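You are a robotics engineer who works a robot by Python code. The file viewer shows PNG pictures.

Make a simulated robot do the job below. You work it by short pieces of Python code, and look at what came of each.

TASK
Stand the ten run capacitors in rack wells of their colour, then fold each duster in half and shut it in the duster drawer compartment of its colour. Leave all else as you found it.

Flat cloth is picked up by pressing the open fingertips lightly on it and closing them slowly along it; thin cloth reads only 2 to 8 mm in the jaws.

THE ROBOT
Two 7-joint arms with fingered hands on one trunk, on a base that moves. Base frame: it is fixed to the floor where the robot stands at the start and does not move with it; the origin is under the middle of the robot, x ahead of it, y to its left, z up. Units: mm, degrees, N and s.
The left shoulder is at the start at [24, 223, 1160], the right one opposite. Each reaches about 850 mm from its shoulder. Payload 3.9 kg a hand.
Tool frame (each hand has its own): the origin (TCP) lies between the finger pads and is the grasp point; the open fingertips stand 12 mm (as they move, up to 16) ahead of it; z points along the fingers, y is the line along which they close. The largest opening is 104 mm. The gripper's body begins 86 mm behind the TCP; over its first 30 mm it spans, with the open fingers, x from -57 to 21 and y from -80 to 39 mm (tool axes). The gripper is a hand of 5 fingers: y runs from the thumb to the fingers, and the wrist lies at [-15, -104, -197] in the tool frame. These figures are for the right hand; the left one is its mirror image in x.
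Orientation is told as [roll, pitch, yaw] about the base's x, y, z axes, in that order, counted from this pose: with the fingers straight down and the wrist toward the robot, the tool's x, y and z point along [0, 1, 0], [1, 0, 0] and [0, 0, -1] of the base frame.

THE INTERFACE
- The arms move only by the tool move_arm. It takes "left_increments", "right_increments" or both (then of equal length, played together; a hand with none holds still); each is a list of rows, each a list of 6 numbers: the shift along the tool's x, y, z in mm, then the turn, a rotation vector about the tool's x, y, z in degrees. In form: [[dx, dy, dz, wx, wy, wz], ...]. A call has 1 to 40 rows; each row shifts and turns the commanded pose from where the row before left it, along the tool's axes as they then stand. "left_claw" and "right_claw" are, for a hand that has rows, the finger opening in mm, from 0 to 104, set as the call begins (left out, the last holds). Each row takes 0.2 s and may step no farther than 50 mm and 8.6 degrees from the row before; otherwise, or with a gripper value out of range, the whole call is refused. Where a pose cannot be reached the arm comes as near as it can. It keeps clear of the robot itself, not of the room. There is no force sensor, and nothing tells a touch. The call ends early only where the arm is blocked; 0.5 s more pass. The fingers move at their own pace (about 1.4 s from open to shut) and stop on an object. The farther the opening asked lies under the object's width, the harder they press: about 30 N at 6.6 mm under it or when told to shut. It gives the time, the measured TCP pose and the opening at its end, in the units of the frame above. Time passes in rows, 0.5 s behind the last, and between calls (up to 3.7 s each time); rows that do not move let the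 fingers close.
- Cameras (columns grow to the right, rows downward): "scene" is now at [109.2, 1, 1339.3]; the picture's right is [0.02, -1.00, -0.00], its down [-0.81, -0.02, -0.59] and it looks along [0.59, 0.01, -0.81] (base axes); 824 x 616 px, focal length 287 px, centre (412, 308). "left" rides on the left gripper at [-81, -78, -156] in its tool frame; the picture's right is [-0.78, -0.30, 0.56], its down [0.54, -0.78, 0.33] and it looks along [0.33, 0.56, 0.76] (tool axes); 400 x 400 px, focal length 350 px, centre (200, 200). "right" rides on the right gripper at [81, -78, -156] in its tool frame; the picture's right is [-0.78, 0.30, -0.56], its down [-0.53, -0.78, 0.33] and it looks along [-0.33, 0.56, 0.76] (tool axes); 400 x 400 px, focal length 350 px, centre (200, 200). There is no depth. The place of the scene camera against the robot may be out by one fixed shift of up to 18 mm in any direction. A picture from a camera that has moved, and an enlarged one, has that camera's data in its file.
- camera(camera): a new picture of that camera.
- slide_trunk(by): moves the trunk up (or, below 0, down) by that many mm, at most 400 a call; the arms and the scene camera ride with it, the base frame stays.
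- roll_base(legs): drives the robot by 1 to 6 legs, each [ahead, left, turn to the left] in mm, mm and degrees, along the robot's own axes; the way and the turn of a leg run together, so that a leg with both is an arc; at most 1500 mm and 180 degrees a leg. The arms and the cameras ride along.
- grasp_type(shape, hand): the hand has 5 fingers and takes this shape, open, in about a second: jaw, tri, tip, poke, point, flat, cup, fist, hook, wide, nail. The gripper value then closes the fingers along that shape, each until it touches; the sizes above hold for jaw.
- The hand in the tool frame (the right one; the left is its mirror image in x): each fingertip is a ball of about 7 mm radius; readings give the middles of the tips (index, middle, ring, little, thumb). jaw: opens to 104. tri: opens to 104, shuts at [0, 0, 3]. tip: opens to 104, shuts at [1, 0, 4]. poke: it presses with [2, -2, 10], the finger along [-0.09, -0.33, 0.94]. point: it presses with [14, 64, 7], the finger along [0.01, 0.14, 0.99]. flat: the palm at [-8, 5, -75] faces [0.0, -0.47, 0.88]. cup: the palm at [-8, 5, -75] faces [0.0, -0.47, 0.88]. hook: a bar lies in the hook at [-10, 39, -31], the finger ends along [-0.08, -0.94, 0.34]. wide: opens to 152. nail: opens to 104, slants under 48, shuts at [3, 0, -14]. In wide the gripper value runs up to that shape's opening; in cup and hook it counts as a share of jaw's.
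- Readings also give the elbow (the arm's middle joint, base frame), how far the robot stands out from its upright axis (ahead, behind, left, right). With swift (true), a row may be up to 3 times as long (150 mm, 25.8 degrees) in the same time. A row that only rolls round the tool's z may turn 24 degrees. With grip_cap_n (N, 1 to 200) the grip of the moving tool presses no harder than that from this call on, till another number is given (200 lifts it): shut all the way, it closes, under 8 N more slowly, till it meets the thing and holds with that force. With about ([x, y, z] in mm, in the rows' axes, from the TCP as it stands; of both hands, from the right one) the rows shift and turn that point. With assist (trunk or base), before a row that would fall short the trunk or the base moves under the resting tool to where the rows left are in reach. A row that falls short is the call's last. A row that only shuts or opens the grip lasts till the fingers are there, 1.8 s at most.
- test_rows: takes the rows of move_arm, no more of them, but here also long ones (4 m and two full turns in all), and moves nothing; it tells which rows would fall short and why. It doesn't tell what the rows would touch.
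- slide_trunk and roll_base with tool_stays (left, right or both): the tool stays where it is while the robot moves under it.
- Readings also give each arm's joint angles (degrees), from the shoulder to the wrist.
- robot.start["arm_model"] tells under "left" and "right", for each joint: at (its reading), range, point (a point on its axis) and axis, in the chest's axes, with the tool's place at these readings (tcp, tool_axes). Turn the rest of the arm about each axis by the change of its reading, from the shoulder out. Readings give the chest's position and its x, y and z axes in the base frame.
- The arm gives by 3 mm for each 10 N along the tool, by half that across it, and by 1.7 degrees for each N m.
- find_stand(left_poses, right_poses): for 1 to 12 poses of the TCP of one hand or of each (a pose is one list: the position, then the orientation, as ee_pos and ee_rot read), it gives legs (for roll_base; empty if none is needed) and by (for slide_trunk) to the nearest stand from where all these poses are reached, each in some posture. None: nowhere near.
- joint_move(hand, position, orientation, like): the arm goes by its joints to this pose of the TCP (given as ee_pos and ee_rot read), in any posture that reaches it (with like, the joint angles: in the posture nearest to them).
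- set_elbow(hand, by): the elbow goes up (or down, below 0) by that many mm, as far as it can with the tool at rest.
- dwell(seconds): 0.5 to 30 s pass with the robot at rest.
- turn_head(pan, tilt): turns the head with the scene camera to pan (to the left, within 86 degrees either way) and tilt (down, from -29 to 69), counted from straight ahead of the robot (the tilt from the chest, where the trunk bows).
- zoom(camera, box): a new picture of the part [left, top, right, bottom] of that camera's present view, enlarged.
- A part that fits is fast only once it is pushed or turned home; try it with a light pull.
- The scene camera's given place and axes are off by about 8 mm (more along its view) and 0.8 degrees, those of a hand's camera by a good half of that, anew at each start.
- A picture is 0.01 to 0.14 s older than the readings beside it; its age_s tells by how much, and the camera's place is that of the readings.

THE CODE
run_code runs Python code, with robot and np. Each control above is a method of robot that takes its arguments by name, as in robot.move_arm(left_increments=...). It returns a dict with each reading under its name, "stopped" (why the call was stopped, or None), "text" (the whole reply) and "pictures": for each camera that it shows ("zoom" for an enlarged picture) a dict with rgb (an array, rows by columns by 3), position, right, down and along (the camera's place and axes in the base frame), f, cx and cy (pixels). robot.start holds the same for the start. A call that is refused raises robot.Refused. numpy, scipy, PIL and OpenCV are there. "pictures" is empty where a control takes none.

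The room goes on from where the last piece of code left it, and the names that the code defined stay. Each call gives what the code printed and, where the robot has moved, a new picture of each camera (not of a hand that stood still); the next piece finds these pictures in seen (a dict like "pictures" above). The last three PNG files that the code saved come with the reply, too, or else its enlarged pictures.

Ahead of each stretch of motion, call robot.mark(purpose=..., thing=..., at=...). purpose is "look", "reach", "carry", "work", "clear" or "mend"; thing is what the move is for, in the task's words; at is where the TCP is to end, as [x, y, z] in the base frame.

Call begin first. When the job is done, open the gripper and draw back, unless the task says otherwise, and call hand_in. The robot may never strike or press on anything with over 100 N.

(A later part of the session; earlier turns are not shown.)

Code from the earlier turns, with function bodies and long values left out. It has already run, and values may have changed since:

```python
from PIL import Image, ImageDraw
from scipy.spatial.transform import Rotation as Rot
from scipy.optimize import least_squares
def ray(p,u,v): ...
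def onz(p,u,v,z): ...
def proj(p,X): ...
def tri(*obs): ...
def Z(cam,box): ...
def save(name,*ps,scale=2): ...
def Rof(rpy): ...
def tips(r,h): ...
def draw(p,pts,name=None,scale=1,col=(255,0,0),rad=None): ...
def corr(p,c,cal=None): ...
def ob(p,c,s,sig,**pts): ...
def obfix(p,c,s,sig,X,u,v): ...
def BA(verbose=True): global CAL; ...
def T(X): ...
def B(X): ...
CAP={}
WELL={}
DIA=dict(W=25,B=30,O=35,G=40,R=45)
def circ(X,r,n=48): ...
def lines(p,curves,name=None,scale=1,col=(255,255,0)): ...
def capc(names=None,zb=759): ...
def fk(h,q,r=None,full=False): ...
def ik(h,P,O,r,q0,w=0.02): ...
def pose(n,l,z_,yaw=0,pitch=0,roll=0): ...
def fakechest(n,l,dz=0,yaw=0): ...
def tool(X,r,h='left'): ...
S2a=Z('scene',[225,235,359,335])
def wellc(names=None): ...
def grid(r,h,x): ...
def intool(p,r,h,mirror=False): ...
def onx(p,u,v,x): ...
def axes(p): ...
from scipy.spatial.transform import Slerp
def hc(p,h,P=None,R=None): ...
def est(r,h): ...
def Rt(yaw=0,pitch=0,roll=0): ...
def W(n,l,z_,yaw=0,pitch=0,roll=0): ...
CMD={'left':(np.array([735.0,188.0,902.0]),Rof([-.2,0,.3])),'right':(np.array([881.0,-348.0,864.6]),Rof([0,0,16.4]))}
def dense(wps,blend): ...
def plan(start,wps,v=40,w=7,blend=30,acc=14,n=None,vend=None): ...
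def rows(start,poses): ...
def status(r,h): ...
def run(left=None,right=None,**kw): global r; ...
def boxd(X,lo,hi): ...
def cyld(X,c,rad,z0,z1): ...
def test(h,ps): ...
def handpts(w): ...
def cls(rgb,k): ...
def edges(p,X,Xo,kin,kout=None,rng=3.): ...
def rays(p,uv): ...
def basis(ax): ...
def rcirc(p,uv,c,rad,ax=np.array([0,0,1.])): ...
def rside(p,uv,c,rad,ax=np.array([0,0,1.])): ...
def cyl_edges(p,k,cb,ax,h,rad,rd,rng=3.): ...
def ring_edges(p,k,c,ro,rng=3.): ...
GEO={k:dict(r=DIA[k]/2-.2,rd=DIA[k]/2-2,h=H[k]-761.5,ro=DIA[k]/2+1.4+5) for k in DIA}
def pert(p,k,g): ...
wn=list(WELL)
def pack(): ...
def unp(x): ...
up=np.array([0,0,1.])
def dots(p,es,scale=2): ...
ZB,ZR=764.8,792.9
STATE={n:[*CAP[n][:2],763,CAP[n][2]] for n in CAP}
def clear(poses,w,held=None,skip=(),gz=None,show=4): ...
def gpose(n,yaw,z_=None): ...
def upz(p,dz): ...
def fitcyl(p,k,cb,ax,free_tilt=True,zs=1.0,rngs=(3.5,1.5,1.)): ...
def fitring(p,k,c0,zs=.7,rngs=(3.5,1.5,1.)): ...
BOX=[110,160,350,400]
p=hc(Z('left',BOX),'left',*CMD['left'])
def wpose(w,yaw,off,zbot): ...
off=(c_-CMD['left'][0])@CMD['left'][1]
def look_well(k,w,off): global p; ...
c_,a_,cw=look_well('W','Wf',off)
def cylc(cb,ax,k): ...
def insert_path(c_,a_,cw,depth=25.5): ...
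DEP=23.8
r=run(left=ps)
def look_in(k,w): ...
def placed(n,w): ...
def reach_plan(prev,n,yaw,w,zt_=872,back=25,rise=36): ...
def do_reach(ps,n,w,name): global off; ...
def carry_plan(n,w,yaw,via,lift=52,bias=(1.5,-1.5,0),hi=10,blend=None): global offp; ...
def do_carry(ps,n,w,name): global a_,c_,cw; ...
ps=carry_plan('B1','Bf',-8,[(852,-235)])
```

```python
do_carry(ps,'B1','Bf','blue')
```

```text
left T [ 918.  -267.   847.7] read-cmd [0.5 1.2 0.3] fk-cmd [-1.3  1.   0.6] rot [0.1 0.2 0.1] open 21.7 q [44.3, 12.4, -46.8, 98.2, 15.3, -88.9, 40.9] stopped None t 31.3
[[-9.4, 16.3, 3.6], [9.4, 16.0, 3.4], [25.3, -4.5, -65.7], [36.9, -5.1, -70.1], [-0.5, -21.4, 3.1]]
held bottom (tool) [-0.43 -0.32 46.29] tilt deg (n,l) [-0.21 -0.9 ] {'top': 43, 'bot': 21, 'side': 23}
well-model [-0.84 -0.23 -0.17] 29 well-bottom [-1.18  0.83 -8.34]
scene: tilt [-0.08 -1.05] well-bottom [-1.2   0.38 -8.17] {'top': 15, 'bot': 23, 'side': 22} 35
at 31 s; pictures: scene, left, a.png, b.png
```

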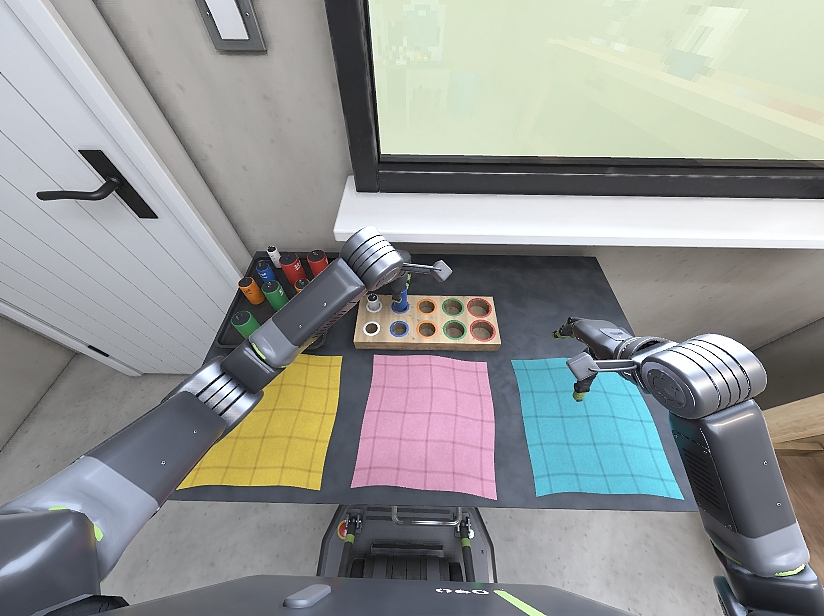

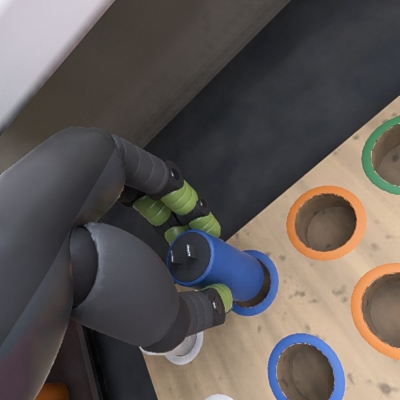

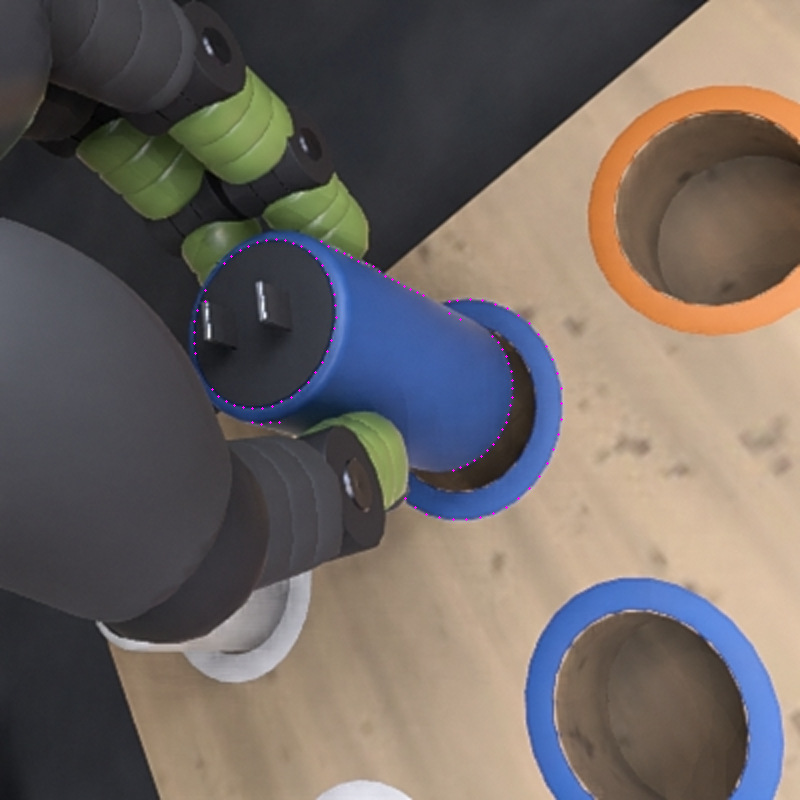

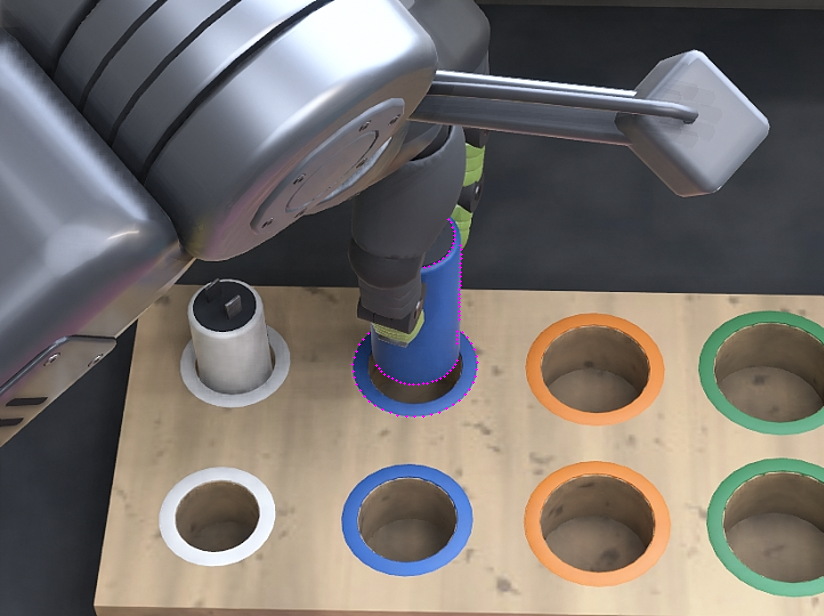

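```python
def fit_top(p,k,ct,ax):
    g=GEO[k];e1,e2,ax=basis(ax);a=np.linspace(0,2*np.pi,48);u=np.outer(np.cos(a),e1)+np.outer(np.sin(a),e2);x=np.zeros(3)
    for rng in (3,1.2):
        e=edges(p,ct+x+u*g['rd'],ct+x+u*(g['rd']+1),'K',k,rng)
        def f(x):
            d=rcirc(p,e,ct+x,g['rd'],ax)/.25;return np.r_[np.sign(d)*np.sqrt(np.log1p(d*d))*.5,x/5]
        x=least_squares(f,x).x
    return x,e
def do_insert(n,w):
    k=n[0];P,R=CMD['left'];tt=(c_+a_*GEO[k]['h']-P)@R
    ps=insert_path(c_,a_,cw,DEP);print(clear([CMD['left']]+ps,DIA[k],skip=[n]))
    run(left=ps);P,R=CMD['left'];p=hc(Z('left',BOX),'left',P,R)
    dx,e=fit_top(p,k,P+R@tt,up);cw2,e2=fitring(p,k,cw)
    print('top moved in hand',T(dx),len(e),'ring moved',None if cw2 is None else T(cw2-cw),len(e2))
    Image.fromarray(dots(p,[e,e2])).save('c.png');placed(n,w)
    return np.linalg.norm(dx)<2 and not r['stopped']
ok=do_insert('B1','Bf');print(ok)
ps=reach_plan('B1','G1',-10,58,back=45)
```

```text
[('rack', (11.5, 6, 19)), ('sill', (13.5, 0, 51)), ('W1', (17.5, 6, 67)), ('R1', (161.7, 6, 55))]
left T [ 919.6 -268.6  838. ] read-cmd [ 3.1 -2.  22.8] fk-cmd [ 0.5 -1.2 23.5] rot [-0.  -1.6 -0. ] open 14.5 q [42.4, 12.9, -46.4, 97.5, 14.3, -84.8, 41.1] stopped None t 32.9
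top moved in hand [0. 0. 0.] 0 ring moved None 6
True
14 rows [('G1', (6.8, 13, 7)), ('rack', (11.5, 0, 19)), ('B1', (11.9, 2, 9)), ('sill', (14.1, 2, 51)), ('W1', (17.5, 0, 67)), ('G2', (26.9, 13, 7))]
at 33 s; pictures: scene, left, c.png
```

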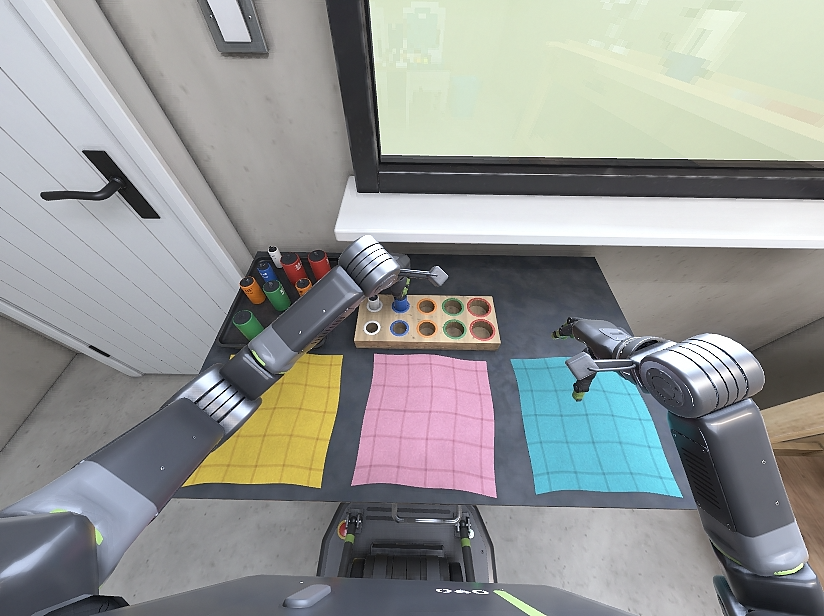

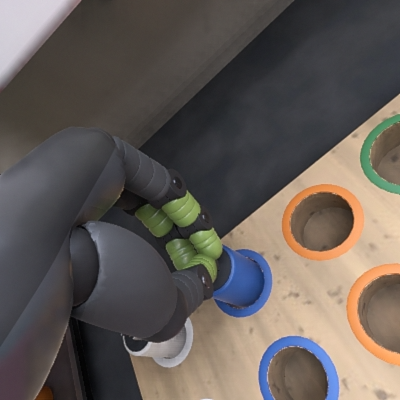

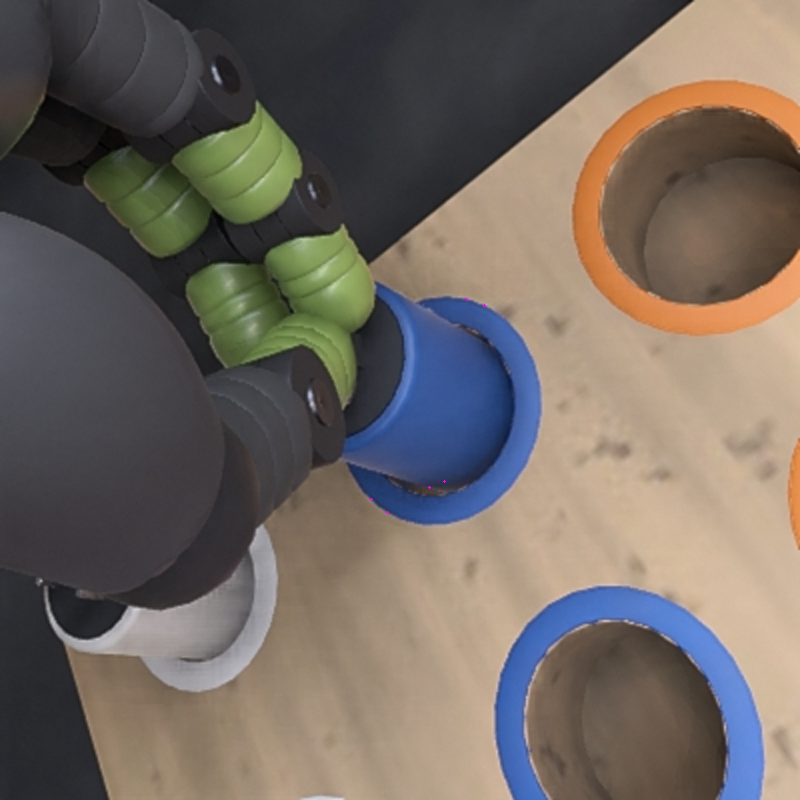

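```python
print(r['text']);print(CMD['left'][0],np.array(rows(CMD['left'],[CMD['left']])))
t=robot.test_rows(left_increments=[[0,0,0,0,0,0]]);print(t['text']);print(tips(r,'left'))
print(CMD['left'][0]+np.array(r['left_fingertips'])@CMD['left'][1].T)
Sx=Z('scene',[345,250,465,340]);Image.fromarray(Sx['rgb']).save('b.png')
```

```text
time_s: 32.9
left_ee_pos: [958.0, 0.3, 838.0]
left_ee_rot: [-1.2, -1.5, 8.3]
left_opening: 14.5
left_shape: tri
left_fingertips: [[-6.7, 4.9, -0.2], [9.5, 5.8, -0.5], [25.3, -4.5, -65.7], [36.9, -5.1, -70.1], [0.2, -4.2, -1.4]]
left_joint angles: [42.4, 12.9, -46.4, 97.5, 14.3, -84.8, 41.1]
left_elbow: [613.2, 161.4, 920.8]
right_ee_pos: [879.4, -349.5, 864.1]
right_ee_rot: [0.1, -0.1, 16.4]
right_opening: 103.5
right_shape: jaw
right_fingertips: [[6.7, 57.7, 3.1], [-10.9, 59.2, 4.0], [-27.9, 59.2, 0.0], [-43.1, 57.0, -19.2], [0.1, -58.4, 1.5]]
right_joint angles: [-1.6, 35.0, 3.8, 139.4, 28.4, -93.4, 23.7]
right_elbow: [603.4, -563.7, 890.3]
left joints allow a turn about the tool's z of: [140.0, -70.0]
trunk travel left (down, up): [-276.0, 115.0]
robot x, y, heading: [465.9, -177.7, 16.6]
stands out: [573.0, 383.0, 352.0, 488.0]
chest position: [444.8, -181.5, 1161.2]
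chest axes: [[0.9582, 0.2826, -0.0449], [-0.2829, 0.9592, 0.0009], [0.0434, 0.0118, 0.999]]
head pan, tilt: [1.2, 50.9]
[954.42   1.35 815.21] [[0. 0. 0. 0. 0. 0.]]
every row is in reach
left fingertips at the last pose, as now bent (base frame): [[961.0, -5.0, 815.0], [960.0, 11.0, 815.0], [948.0, 27.0, 881.0], [945.0, 38.0, 885.0], [951.0, 1.0, 817.0]]
[[963.8   -5.62 838.47]
 [962.36  10.54 838.45]
 [948.01  25.8  903.02]
 [945.62  37.26 907.15]
 [953.78  -0.08 839.29]]
[[960.23  -4.57 815.51]
 [958.79  11.59 815.54]
 [946.26  26.79 880.5 ]
 [943.99  38.25 884.71]
 [950.23   0.96 816.61]]
at 33 s; pictures: scene, b.png
```

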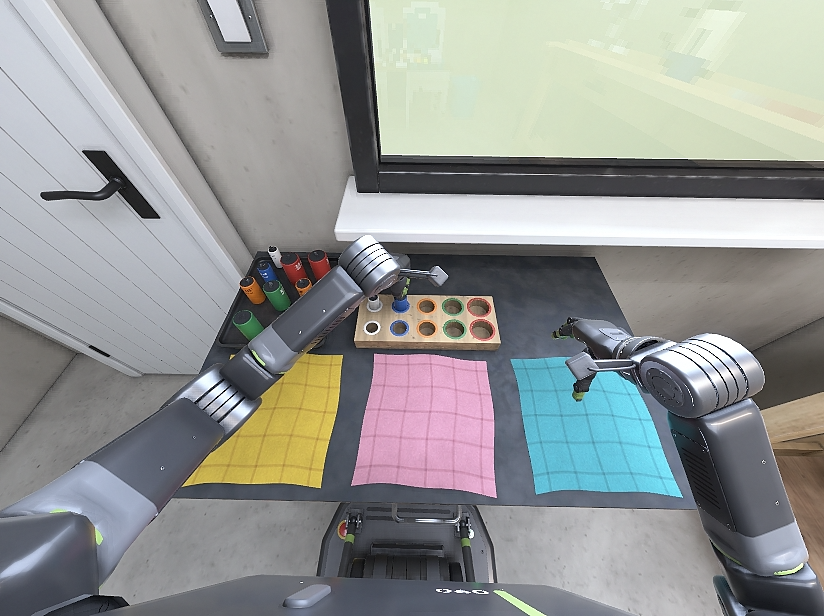

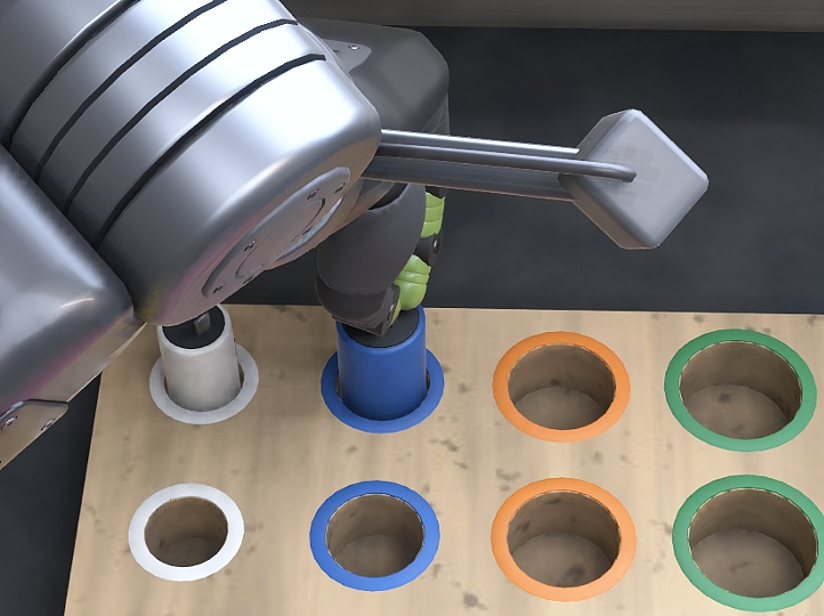

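```python
robot.mark(purpose='mend',thing='blue run capacitor',at=upz(CMD['left'],25)[0].round().tolist())
run(left=[upz(CMD['left'],13),upz(CMD['left'],25)]);print(r['left_fingertips'])
Image.fromarray(Z('left',BOX)['rgb']).resize((800,800)).save('a.png')
ps=reach_plan('B1','G1',-10,58,back=45,rise=13)
```

```text
left T [ 916.9 -266.6  841.5] read-cmd [0.5 0.  1.3] fk-cmd [-0.9  0.2  4.2] rot [ 0.1 -0.2  0.1] open 7.8 q [43.1, 12.8, -46.1, 98.5, 15.2, -87.6, 40.8] stopped None t 33.8
[[-7.8, 5.7, 3.2], [8.5, 3.3, 0.5], [25.3, -4.5, -65.7], [36.9, -5.1, -70.1], [-1.1, -2.7, -1.2]]
13 rows [('G1', (6.8, 12, 7)), ('sill', (11.9, 1, 51)), ('B1', (13.9, 2, 9)), ('W1', (20.3, 3, 19)), ('G2', (26.9, 12, 7)), ('rack', (36.5, 0, 19))]
at 34 s; pictures: scene, left, a.png
```

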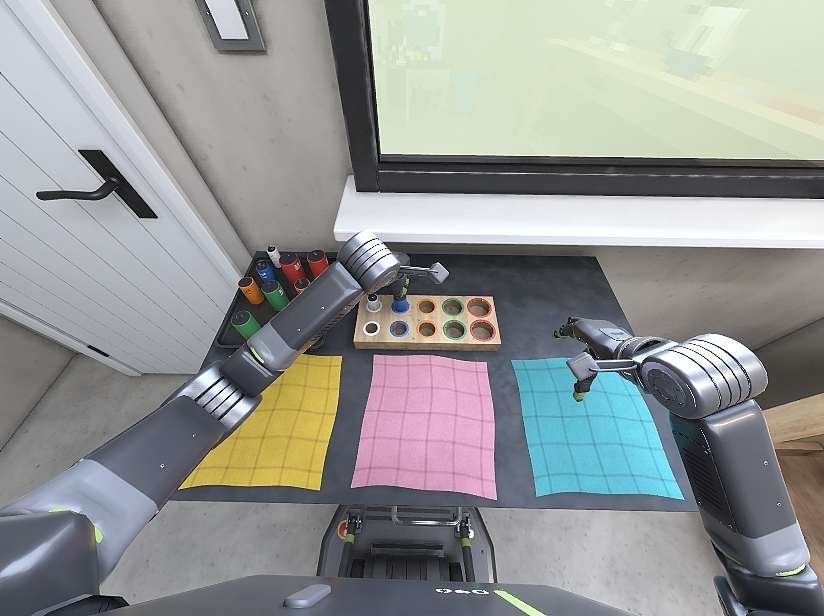

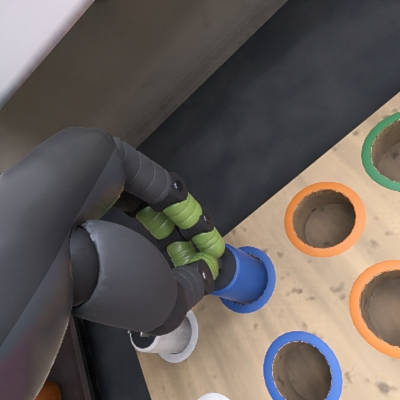

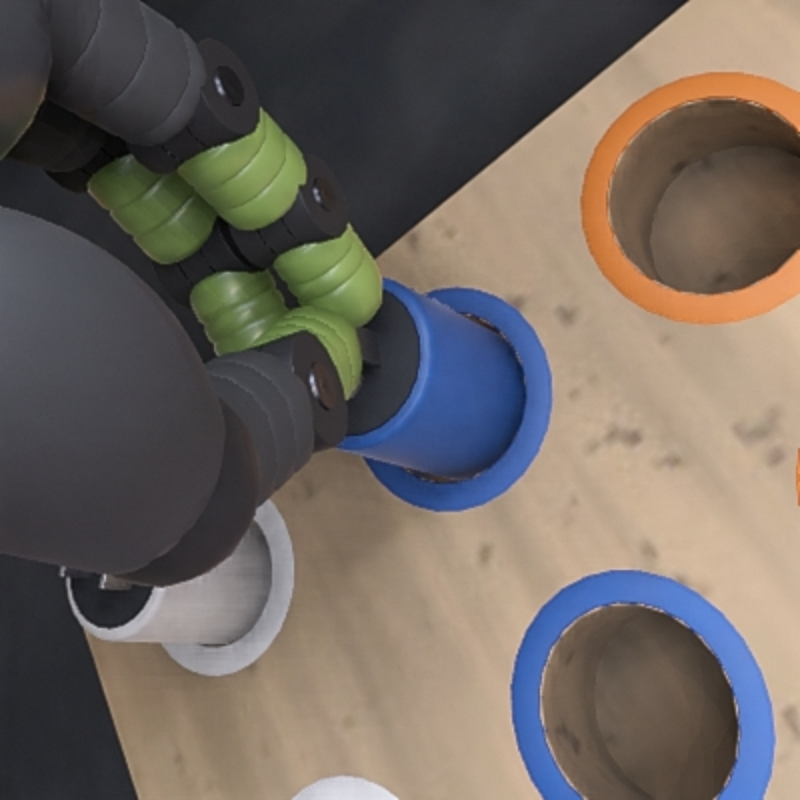

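```python
GZ=dict(W=806,B=809,O=812,G=817,R=823)
ps=reach_plan('B1','G1',-10,58,back=45,rise=14)
def do_reach(ps,n,w,name,first=True):
    global off
    robot.mark(purpose='reach',thing=name+' run capacitor',at=ps[-1][0].round().tolist())
    run(left=([CMD['left']] if first else [])+ps,left_claw=w)
    P,R=CMD['left'];p=hc(Z('left',BOX),'left',P,R);c_,a_,E=fitcyl(p,n[0],[*CAP[n][:2],ZB],up,False)
    off=(c_-P)@R;print('bottom in tool',off,{k:len(v) for k,v in E.items()},r['left_fingertips'])
    Image.fromarray(dots(p,E.values())).save('a.png');Image.fromarray(Z('scene',[348,270,508,390])['rgb']).save('b.png')
do_reach([upz(CMD['left'],3)]+ps,'G1',58,'green',first=False)
```

```text
13 rows [('G1', (6.8, 12, 7)), ('sill', (11.5, 0, 51)), ('B1', (14.4, 1, 9)), ('W1', (20.5, 2, 19)), ('G2', (26.8, 12, 6)), ('rack', (36.5, 0, 19))]
left T [843.   64.4 817.5] read-cmd [ 0.2 -0.   0.5] fk-cmd [-0.3  0.2  0.8] rot [ 0.  -0.1  0.1] open 57.4 q [9.9, 58.9, -12.8, 110.1, 50.0, -60.5, 15.7] stopped None t 37.9
bottom in tool [-1.5   0.51 51.76] {'top': 31, 'bot': 20, 'side': 42} [[-8.5, 36.2, 3.5], [9.2, 36.2, 4.0], [25.1, -7.4, -55.9], [36.4, -8.1, -62.2], [0.2, -37.3, 2.6]]
at 38 s; pictures: scene, left, a.png, b.png
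```

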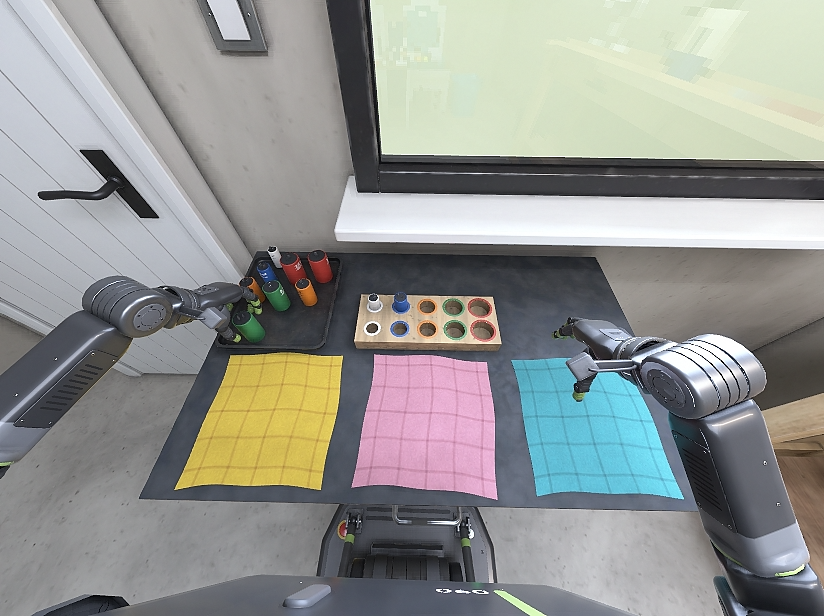

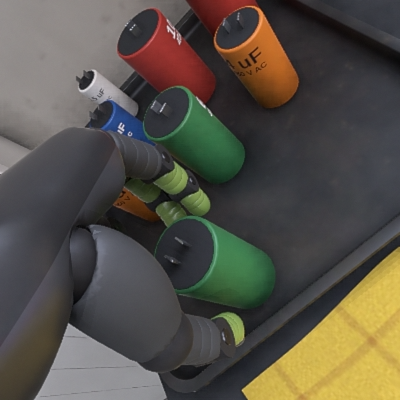

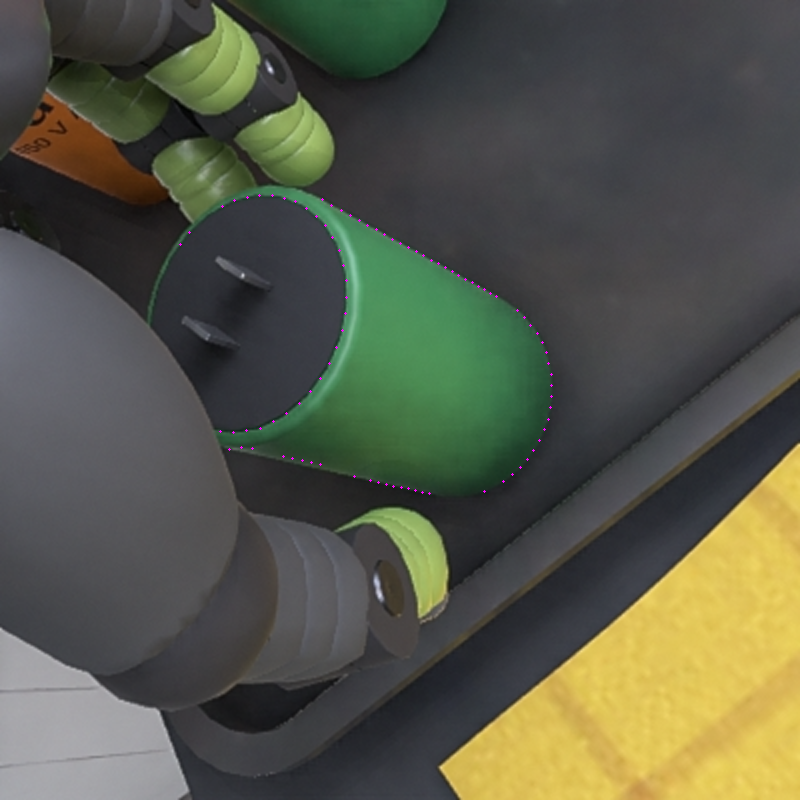

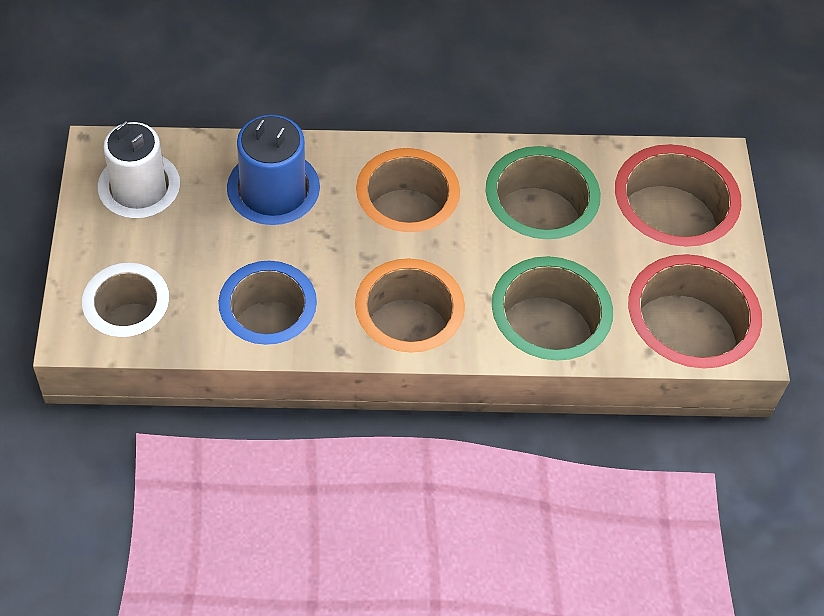

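```python
def carry_plan(n,w,yaw,via,lift=52,bias=(.7,-.6,0),hi=9,blend=None,gap=6.5):
    global offp
    P,R=CMD['left'];offp=off+bias
    e=wpose(w,yaw,offp,ZR+gap);e=(e[0]+B([-.8,0,0]),e[1])
    wps=[upz(CMD['left'],lift)];sl_=Slerp([0,1],Rot.from_matrix([R,e[1]]))
    pts=[P]+[B([*v[:2],0]) for v in via]+[e[0]];d=np.cumsum([np.linalg.norm((b-a)[:2]) for a,b in zip(pts,pts[1:])]);d/=d[-1]
    for v,t in zip(via,d): wps.append((B([*v[:2],v[2] if len(v)>2 else e[0][2]+hi+6]),sl_(t).as_matrix()))
    wps+=[upz(e,hi),e]
    ps=plan(CMD['left'],wps,blend=blend or [25]+[45]*len(via)+[hi],v=40,acc=12,vend=7)
    cl=clear([CMD['left']]+ps,DIA[n[0]],n,gz=off[2]+2,show=6);print(len(ps),'rows',cl);return ps
def look2(n,w,o):
    global c_,a_,cw
    c_,a_,cw=look_well(n[0],w,o)
    u,v=proj(corr(seen['scene'],'scene'),WELL[w]+[0,0,30])
    sx=corr(Z('scene',[u-60,v-45,u+60,v+45]),'scene')
    c2,a2,E2=fitcyl(sx,n[0],c_,a_,True,zs=.5);cw2,e2=fitring(sx,n[0],WELL[w])
    print('scene: tilt',np.degrees(T(a2)[:2]),'well-bottom',None if cw2 is None else T(cw2-c2),{k:len(v) for k,v in E2.items()},len(e2))
    Image.fromarray(dots(sx,list(E2.values())+[e2],1)).save('b.png')
def do_carry(ps,n,w,name):
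    robot.mark(purpose='carry',thing=name+' run capacitor',at=(ps[-1][0]-[0,0,30]).round().tolist())
    run(left=[CMD['left']]+ps,left_claw=DIA[n[0]]-14,grip_cap_n=12);print(r['left_fingertips'])
    look2(n,w,offp)
ps=carry_plan('G1','Gf',-3,[(845,-350)]);test('left',ps)
```

```text
18 rows [('rack', (4.4, 17, 132)), ('sill', (7.1, 16, 51)), ('G2', (32.5, 0, 15)), ('B1', (37.3, 10, 120)), ('W1', (39.4, 9, 136)), ('O2', (45.6, 0, 16))]
every row is in reach
left fingertips at the last pose, as now bent (base frame): [[1029.0, -118.0, 847.0], [1025.0, -101.0, 848.0], [979.0, -95.0, 907.0], [975.0, -84.0, 913.0], [956.0, -126.0, 848.0]]
at 38 s; pictures: scene
```

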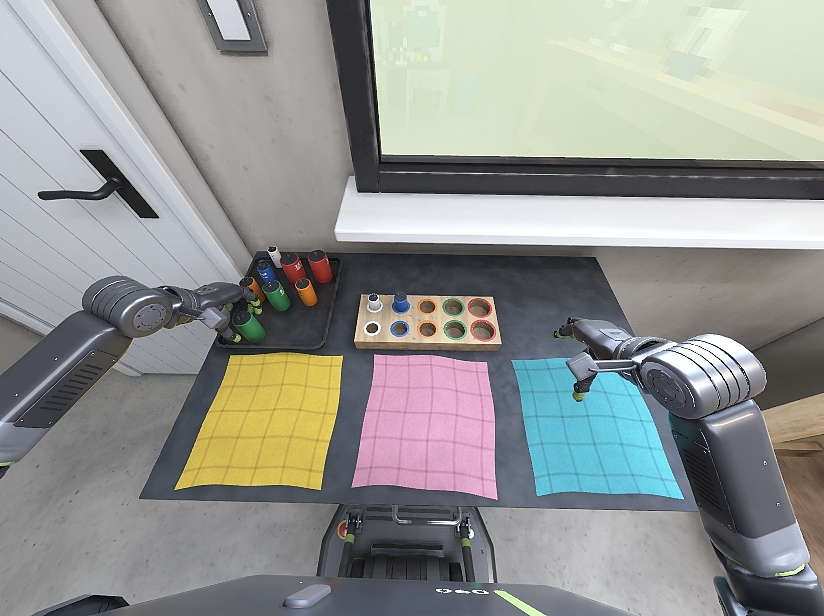

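```python
do_carry(ps,'G1','Gf','green')
```

```text
left T [ 919.5 -392.6  850.4] read-cmd [ 1.7 -1.7 -0.8] fk-cmd [-0.  -0.2  2. ] rot [ 0.3 -0.1 -0.3] open 33.1 q [56.9, -1.8, -63.6, 81.3, 15.2, -88.7, 60.1] stopped None t 42.9
[[-9.8, 24.6, 4.2], [9.3, 23.2, 3.2], [25.5, -3.3, -66.0], [36.4, -4.8, -70.3], [-0.6, -23.9, 2.6]]
held bottom (tool) [-0.69  1.18 52.18] tilt deg (n,l) [-0.17 -1.07] {'top': 34, 'bot': 16, 'side': 17}
well-model [-1.79  1.07  0.02] 27 well-bottom [-2.26  1.02 -6.06]
scene: tilt [-0.36 -0.95] well-bottom [-1.97  0.61 -6.08] {'top': 0, 'bot': 18, 'side': 5} 33
at 43 s; pictures: scene, left, a.png, b.png
```

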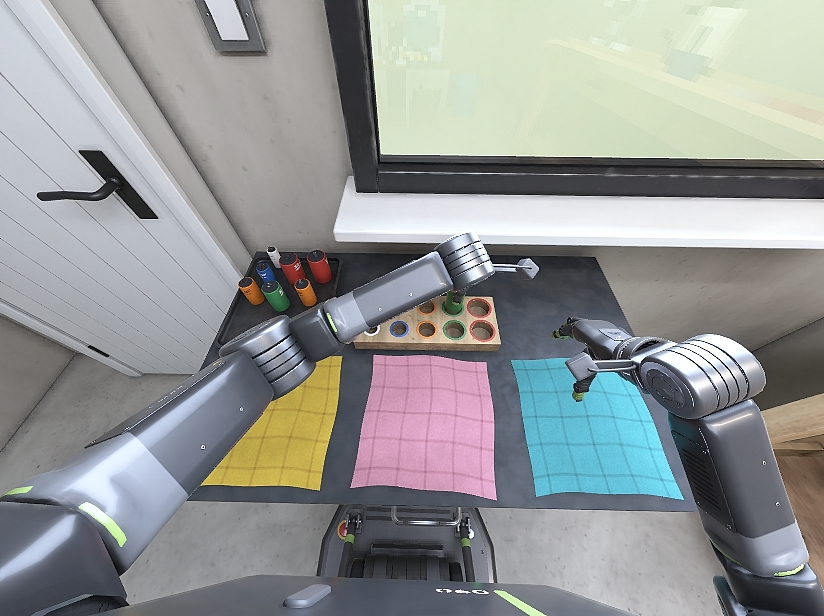

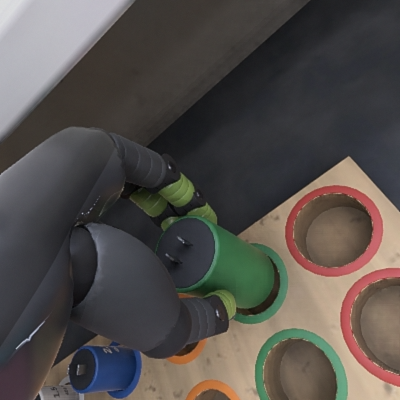

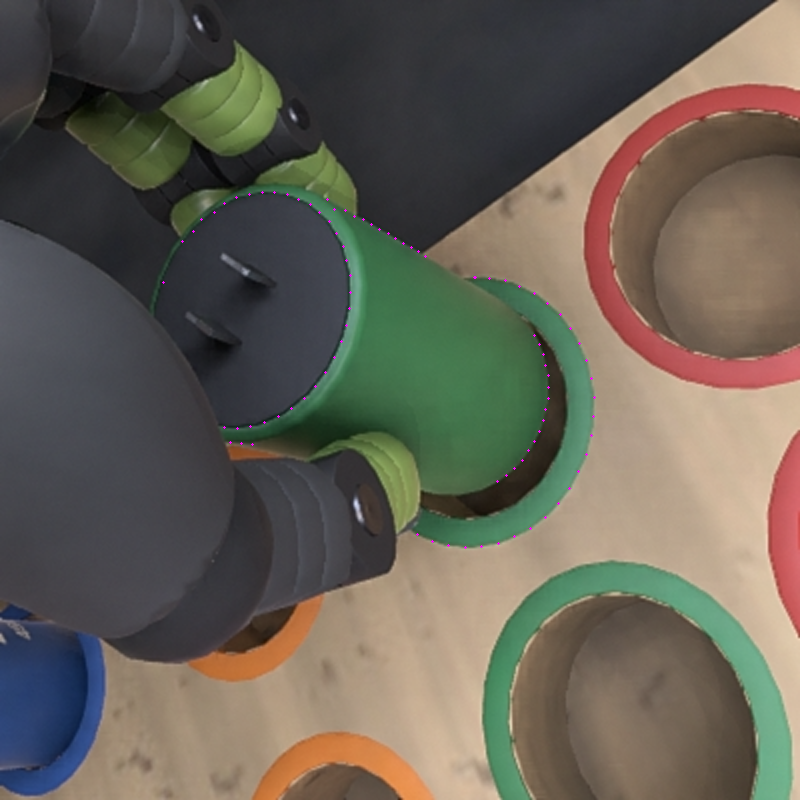

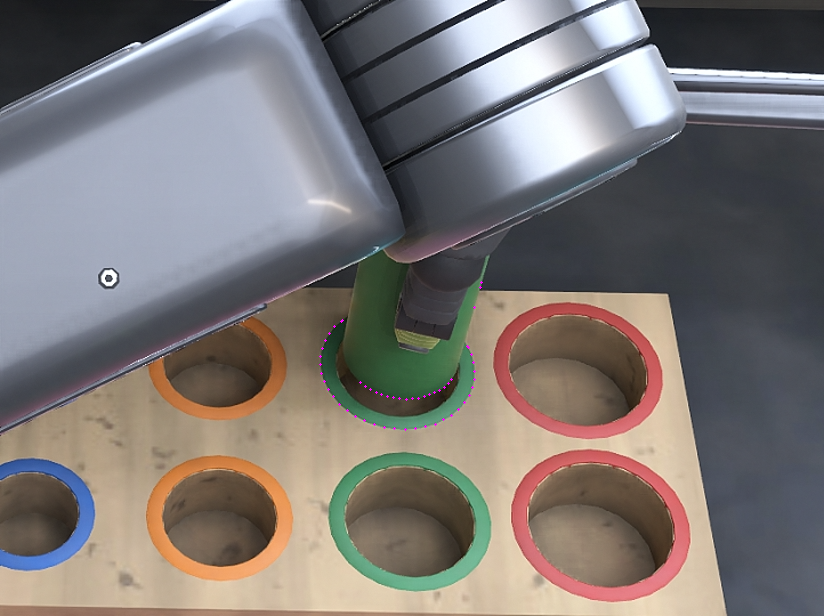

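```python
def fitrack(p,w,rngs=(3.5,1.2)):
    x=np.zeros(6);c0=WELL[w]
    def at(n,x): 
        Q=Rot.from_rotvec(np.radians(x[3:])).as_matrix();return c0+x[:3]+Q@(WELL[n]-c0),Q[:,2]
    for rng in rngs:
        E={}
        for n in wn:
            c,_=at(n,x)
            if (c-p['position'])@p['along']<50: continue
            e=ring_edges(p,n[0],c,GEO[n[0]]['ro'],rng)
            if len(e)>=8: E[n]=e
        if not E: return None,np.zeros((0,2))
        def f(x):
            d=np.concatenate([rcirc(p,e,at(n,x)[0],GEO[n[0]]['ro'],at(n,x)[1]) for n,e in E.items()])/.2
            return np.r_[np.sign(d)*np.sqrt(np.log1p(d*d))*.5,x[:2]/10,x[2]/2,x[3:]/.25]
        x=least_squares(f,x).x
    return c0+x[:3],np.vstack(list(E.values()))
BOX=[120,130,390,400]
def look_well(k,w,off):
    global p
    P,R=CMD['left'];p=hc(Z('left',BOX),'left',P,R)
    c_,a_,E=fitcyl(p,k,P+R@off,up,True,zs=1.0);cw,e=fitrack(p,w)
    print('held bottom (tool)',(c_-P)@R,'tilt deg (n,l)',np.degrees(T(a_)[:2]),{k:len(v) for k,v in E.items()})
    print('well-model',None if cw is None else T(cw-WELL[w]),len(e),'well-bottom',None if cw is None else T(cw-c_))
    Image.fromarray(dots(p,list(E.values())+[e])).save('a.png');return c_,a_,cw
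c_,a_,cw=look_well('G','Gf',offp)
def aligned(dz):
    P,R=CMD['left'];ax=np.cross(a_,up);ang=np.arccos(np.clip(a_[2],-1,1))
    Q=Rot.from_rotvec(ax/np.linalg.norm(ax)*ang).as_matrix() if ang>np.radians(.7) else np.eye(3)
    R2=Q@R;return (cw+[0,0,dz]-R2@((c_-P)@R),R2)
offh=(c_-CMD['left'][0])@CMD['left'][1]
run(left=[aligned(5),aligned(3.5)])
look2('G1','Gf',offh)
```

```text
held bottom (tool) [-0.72  1.14 52.15] tilt deg (n,l) [-0.17 -1.06] {'top': 32, 'bot': 17, 'side': 18}
well-model [-1.91  0.96  0.32] 172 well-bottom [-2.35  0.94 -5.79]
left T [ 915.5 -389.8  847.9] read-cmd [-0.1 -0.8 -0.9] fk-cmd [-0.7  0.1  2.2] rot [-0.  -0.1 -0.1] open 33.1 q [56.0, -1.0, -63.1, 82.6, 15.2, -88.5, 60.6] stopped None t 44.2
held bottom (tool) [-0.64  1.15 52.28] tilt deg (n,l) [ 0.04 -0.04] {'top': 30, 'bot': 22, 'side': 18}
well-model [-1.56  0.99 -0.05] 166 well-bottom [ 0.34 -0.04 -3.74]
scene: tilt [-1.96  0.67] well-bottom [ 0.02 -0.08 -3.68] {'top': 1, 'bot': 20, 'side': 10} 33
at 44 s; pictures: scene, left, a.png, b.png
```

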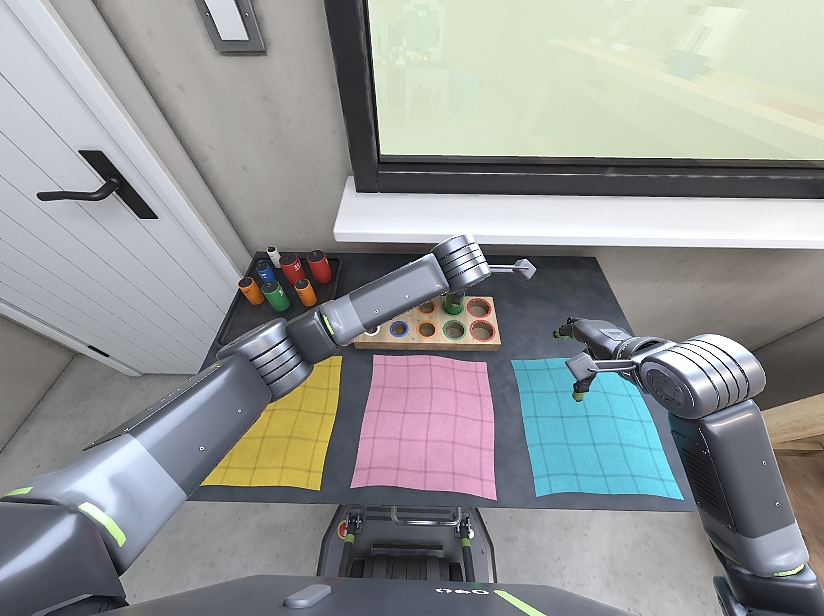

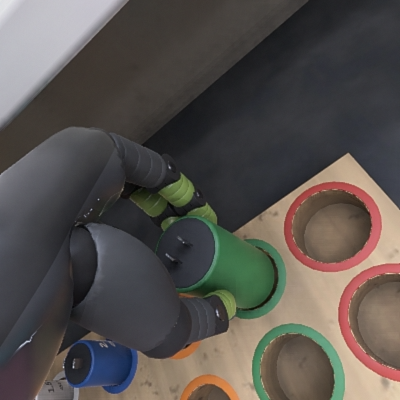

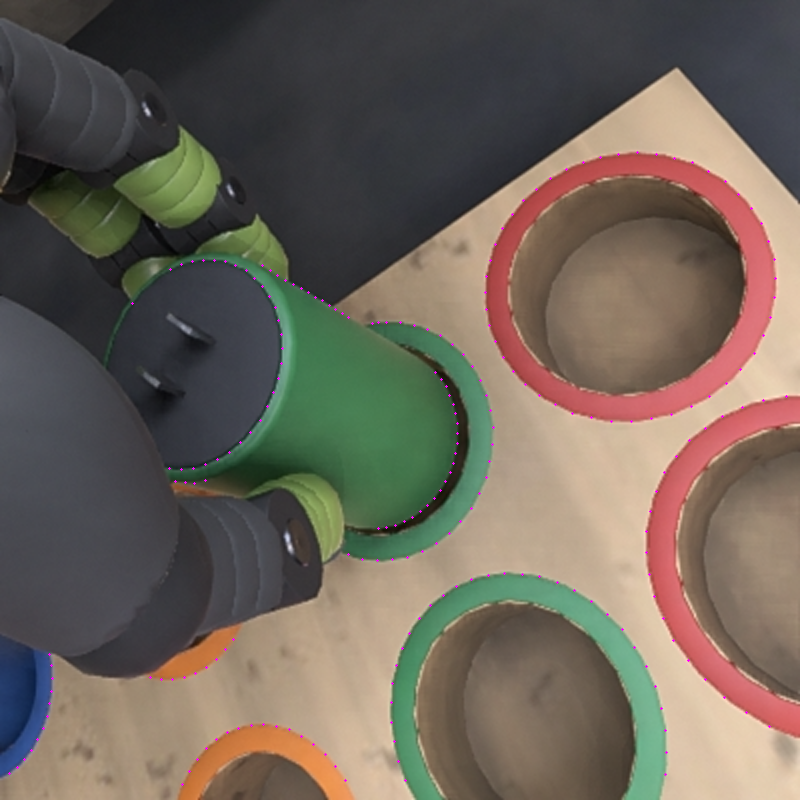

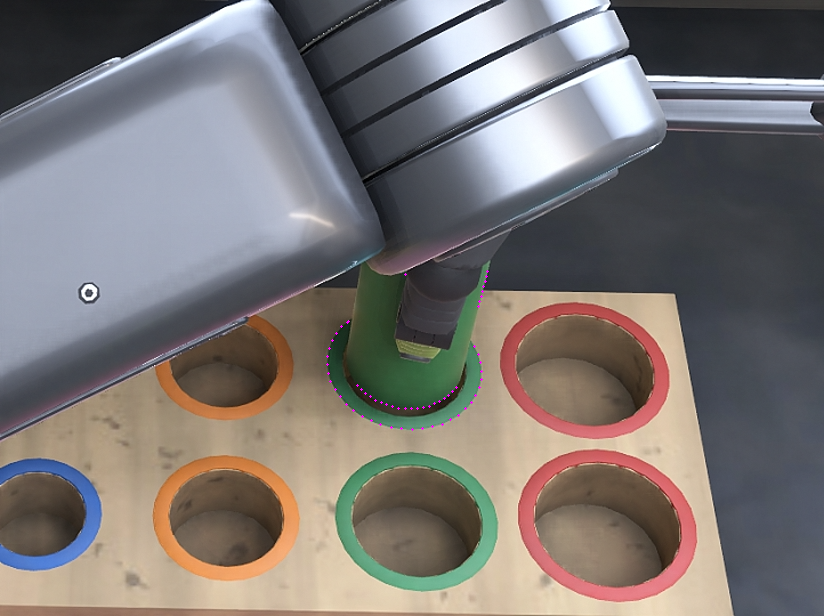

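```python
def check_held(n,tt,o0):
    P,R=CMD['left'];p=hc(Z('left',BOX),'left',P,R);dx,e=fit_top(p,n[0],P+R@tt,up)
    dz=r['left_ee_pos'][2]-P[2];ok=len(e)>=15 and np.linalg.norm(dx)<2 and abs(r['left_opening']-o0)<1.5 and dz<3.5 and not r['stopped']
    print('top moved in hand',T(dx),len(e),'dz',round(dz,1),'ok',ok);Image.fromarray(dots(p,[e])).save('c.png');return ok
def do_insert(n,w):
    k=n[0];P,R=CMD['left'];tt=(c_+a_*GEO[k]['h']-P)@R;o0=r['left_opening'];h0=(c_-cw)[2]
    big=np.linalg.norm((cw-c_)[:2])>.6 or a_[2]<np.cos(np.radians(1.5))
    zs=([h0-.7,min(h0-1.5,4.),1,-4,-9] if big else [h0-2.5,-3,-9])
    st1=[aligned(z_) for z_ in zs];st2=[aligned(z_) for z_ in (-14,-20,-DEP)]
    print(clear([CMD['left']]+st1+st2,DIA[k],skip=[n]))
    run(left=st1)
    if not check_held(n,tt,o0): return False
    run(left=st2);placed(n,w)
    return check_held(n,tt,o0)
ok=do_insert('G1','Gf')
ps=reach_plan('G1','O1',-15,53,back=50,rise=42,zt_=876)
```

```text
[('sill', (14.2, 0, 51)), ('rack', (17.6, 5, 19)), ('B1', (65.0, 5, 67)), ('W1', (126.8, 5, 67))]
left T [ 916.2 -388.8  836.7] read-cmd [0.3 0.3 0.6] fk-cmd [-0.9  0.7  1.5] rot [-0.  -0.1  0. ] open 33.1 q [54.9, -0.9, -63.6, 81.6, 14.4, -86.9, 60.9] stopped None t 45.2
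top moved in hand [-0.07 -0.04  0.13] 31 dz 0.6 ok True
left T [ 916.1 -390.4  822. ] read-cmd [ 0.2 -1.4  0.7] fk-cmd [-1.4  0.1  1.9] rot [-0.  -0.1 -0.1] open 33.1 q [53.7, -0.9, -64.2, 80.5, 13.4, -85.1, 61.2] stopped None t 46.1
top moved in hand [-0.04 -0.02  0.07] 32 dz 0.7 ok True
15 rows [('sill', (-6.5, 9, 40)), ('G1', (2.5, 0, 7)), ('O1', (7.4, 14, 7)), ('R1', (8.4, 14, 15)), ('G2', (16.4, 14, 39)), ('R2', (17.2, 14, 66))]
at 46 s; pictures: scene, left, c.png
```

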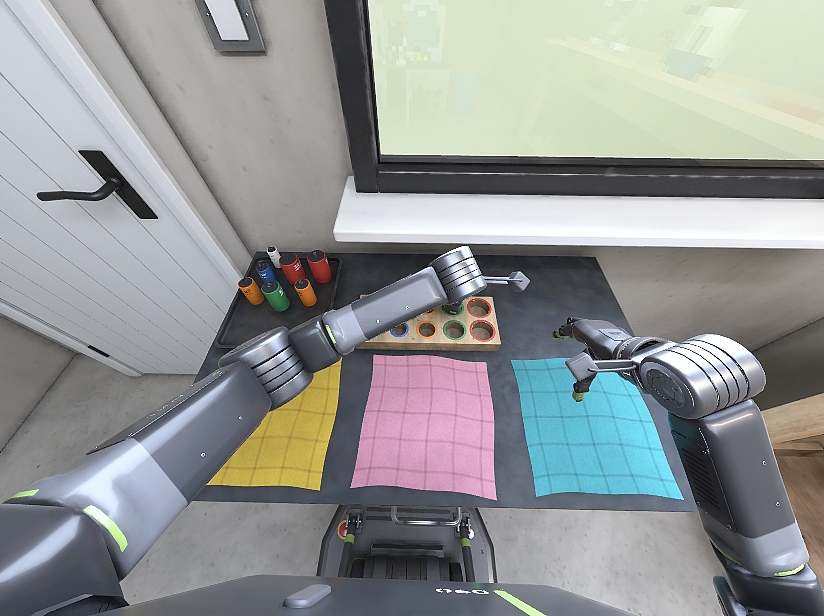

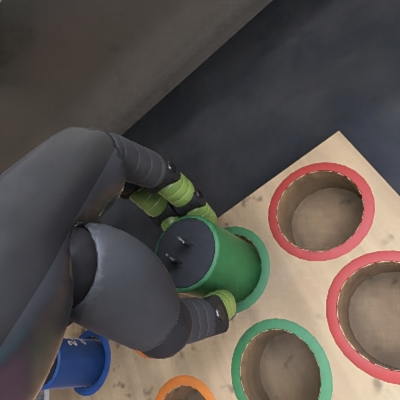

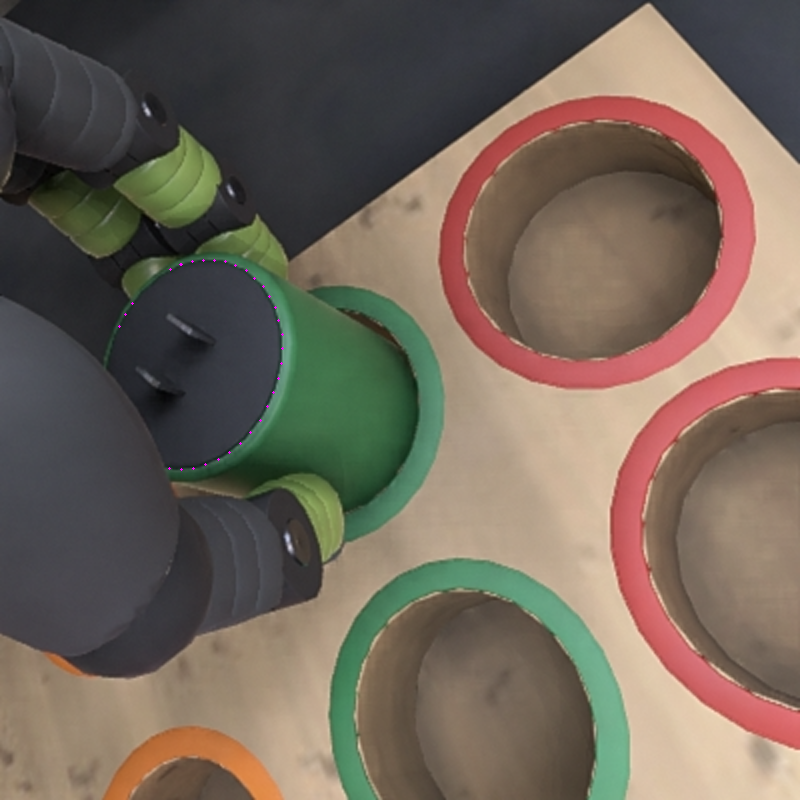

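```python
def scan(n,w,yaws=range(-60,31,10)):
    for y in yaws:
        g=gpose(n,y);print(y,clear([upz(g,55),upz(g,25),g],w,skip=[n],show=3))
def reach_plan(n,yaw,w,via,rise=38,zt_=872,blend=None):
    P,R=CMD['left'];g=gpose(n,yaw);sl_=Slerp([0,1],Rot.from_matrix([R,g[1]]))
    pts=[P]+[B([*v[:2],0]) for v in via]+[g[0]];d=np.cumsum([np.linalg.norm((b-a)[:2]) for a,b in zip(pts,pts[1:])]);d/=d[-1]
    wps=[(P+[0,0,rise],R)]+[(B([*v[:2],v[2] if len(v)>2 else zt_]),sl_(v[3] if len(v)>3 else t).as_matrix()) for v,t in zip(via,d)]+[(np.r_[g[0][:2],zt_],g[1]),g]
    ps=plan(CMD['left'],wps,blend=blend or [10]+[50]*len(via)+[22],v=42,acc=14,vend=9)
    print(len(ps),'rows',clear([CMD['left']]+ps,w,show=6));return ps
scan('O1',54)
ps=reach_plan('O1',0,55,[(885,-340,868),(885,-120,874)],rise=38)
```

```text
-60 [('G2', (3.3, 1, 28)), ('R2', (16.0, 1, 67)), ('R1', (17.3, 1, 64))]
-50 [('G2', (8.5, 1, 28)), ('R1', (14.7, 1, 15)), ('R2', (16.2, 1, 67))]
-40 [('R1', (9.9, 1, 15)), ('G2', (14.7, 1, 28)), ('R2', (16.1, 1, 66))]
-30 [('R1', (7.2, 1, 15)), ('R2', (15.1, 1, 66)), ('G2', (20.5, 1, 35))]
-20 [('R1', (7.1, 1, 15)), ('R2', (16.0, 1, 66)), ('G2', (17.5, 1, 39))]
-10 [('R1', (9.7, 1, 15)), ('G2', (15.4, 1, 67)), ('R2', (17.8, 1, 64))]
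0 [('G2', (13.0, 1, 67)), ('R1', (13.6, 1, 5)), ('R2', (13.8, 1, 15))]
10 [('R2', (9.5, 1, 15)), ('G2', (12.1, 1, 67)), ('R1', (14.4, 1, 5))]
20 [('R2', (7.5, 1, 15)), ('G2', (12.5, 1, 67)), ('R1', (16.9, 1, 6))]
30 [('sill', (7.2, 1, 62)), ('R2', (8.0, 1, 15)), ('G2', (13.8, 1, 66))]
15 rows [('G1', (3.2, 0, 7)), ('O1', (8.2, 14, 7)), ('sill', (9.9, 2, 51)), ('G2', (13.0, 14, 67)), ('R1', (13.3, 14, 5)), ('R2', (13.6, 14, 15))]
at 46 s; pictures: none, as the robot has not moved
```

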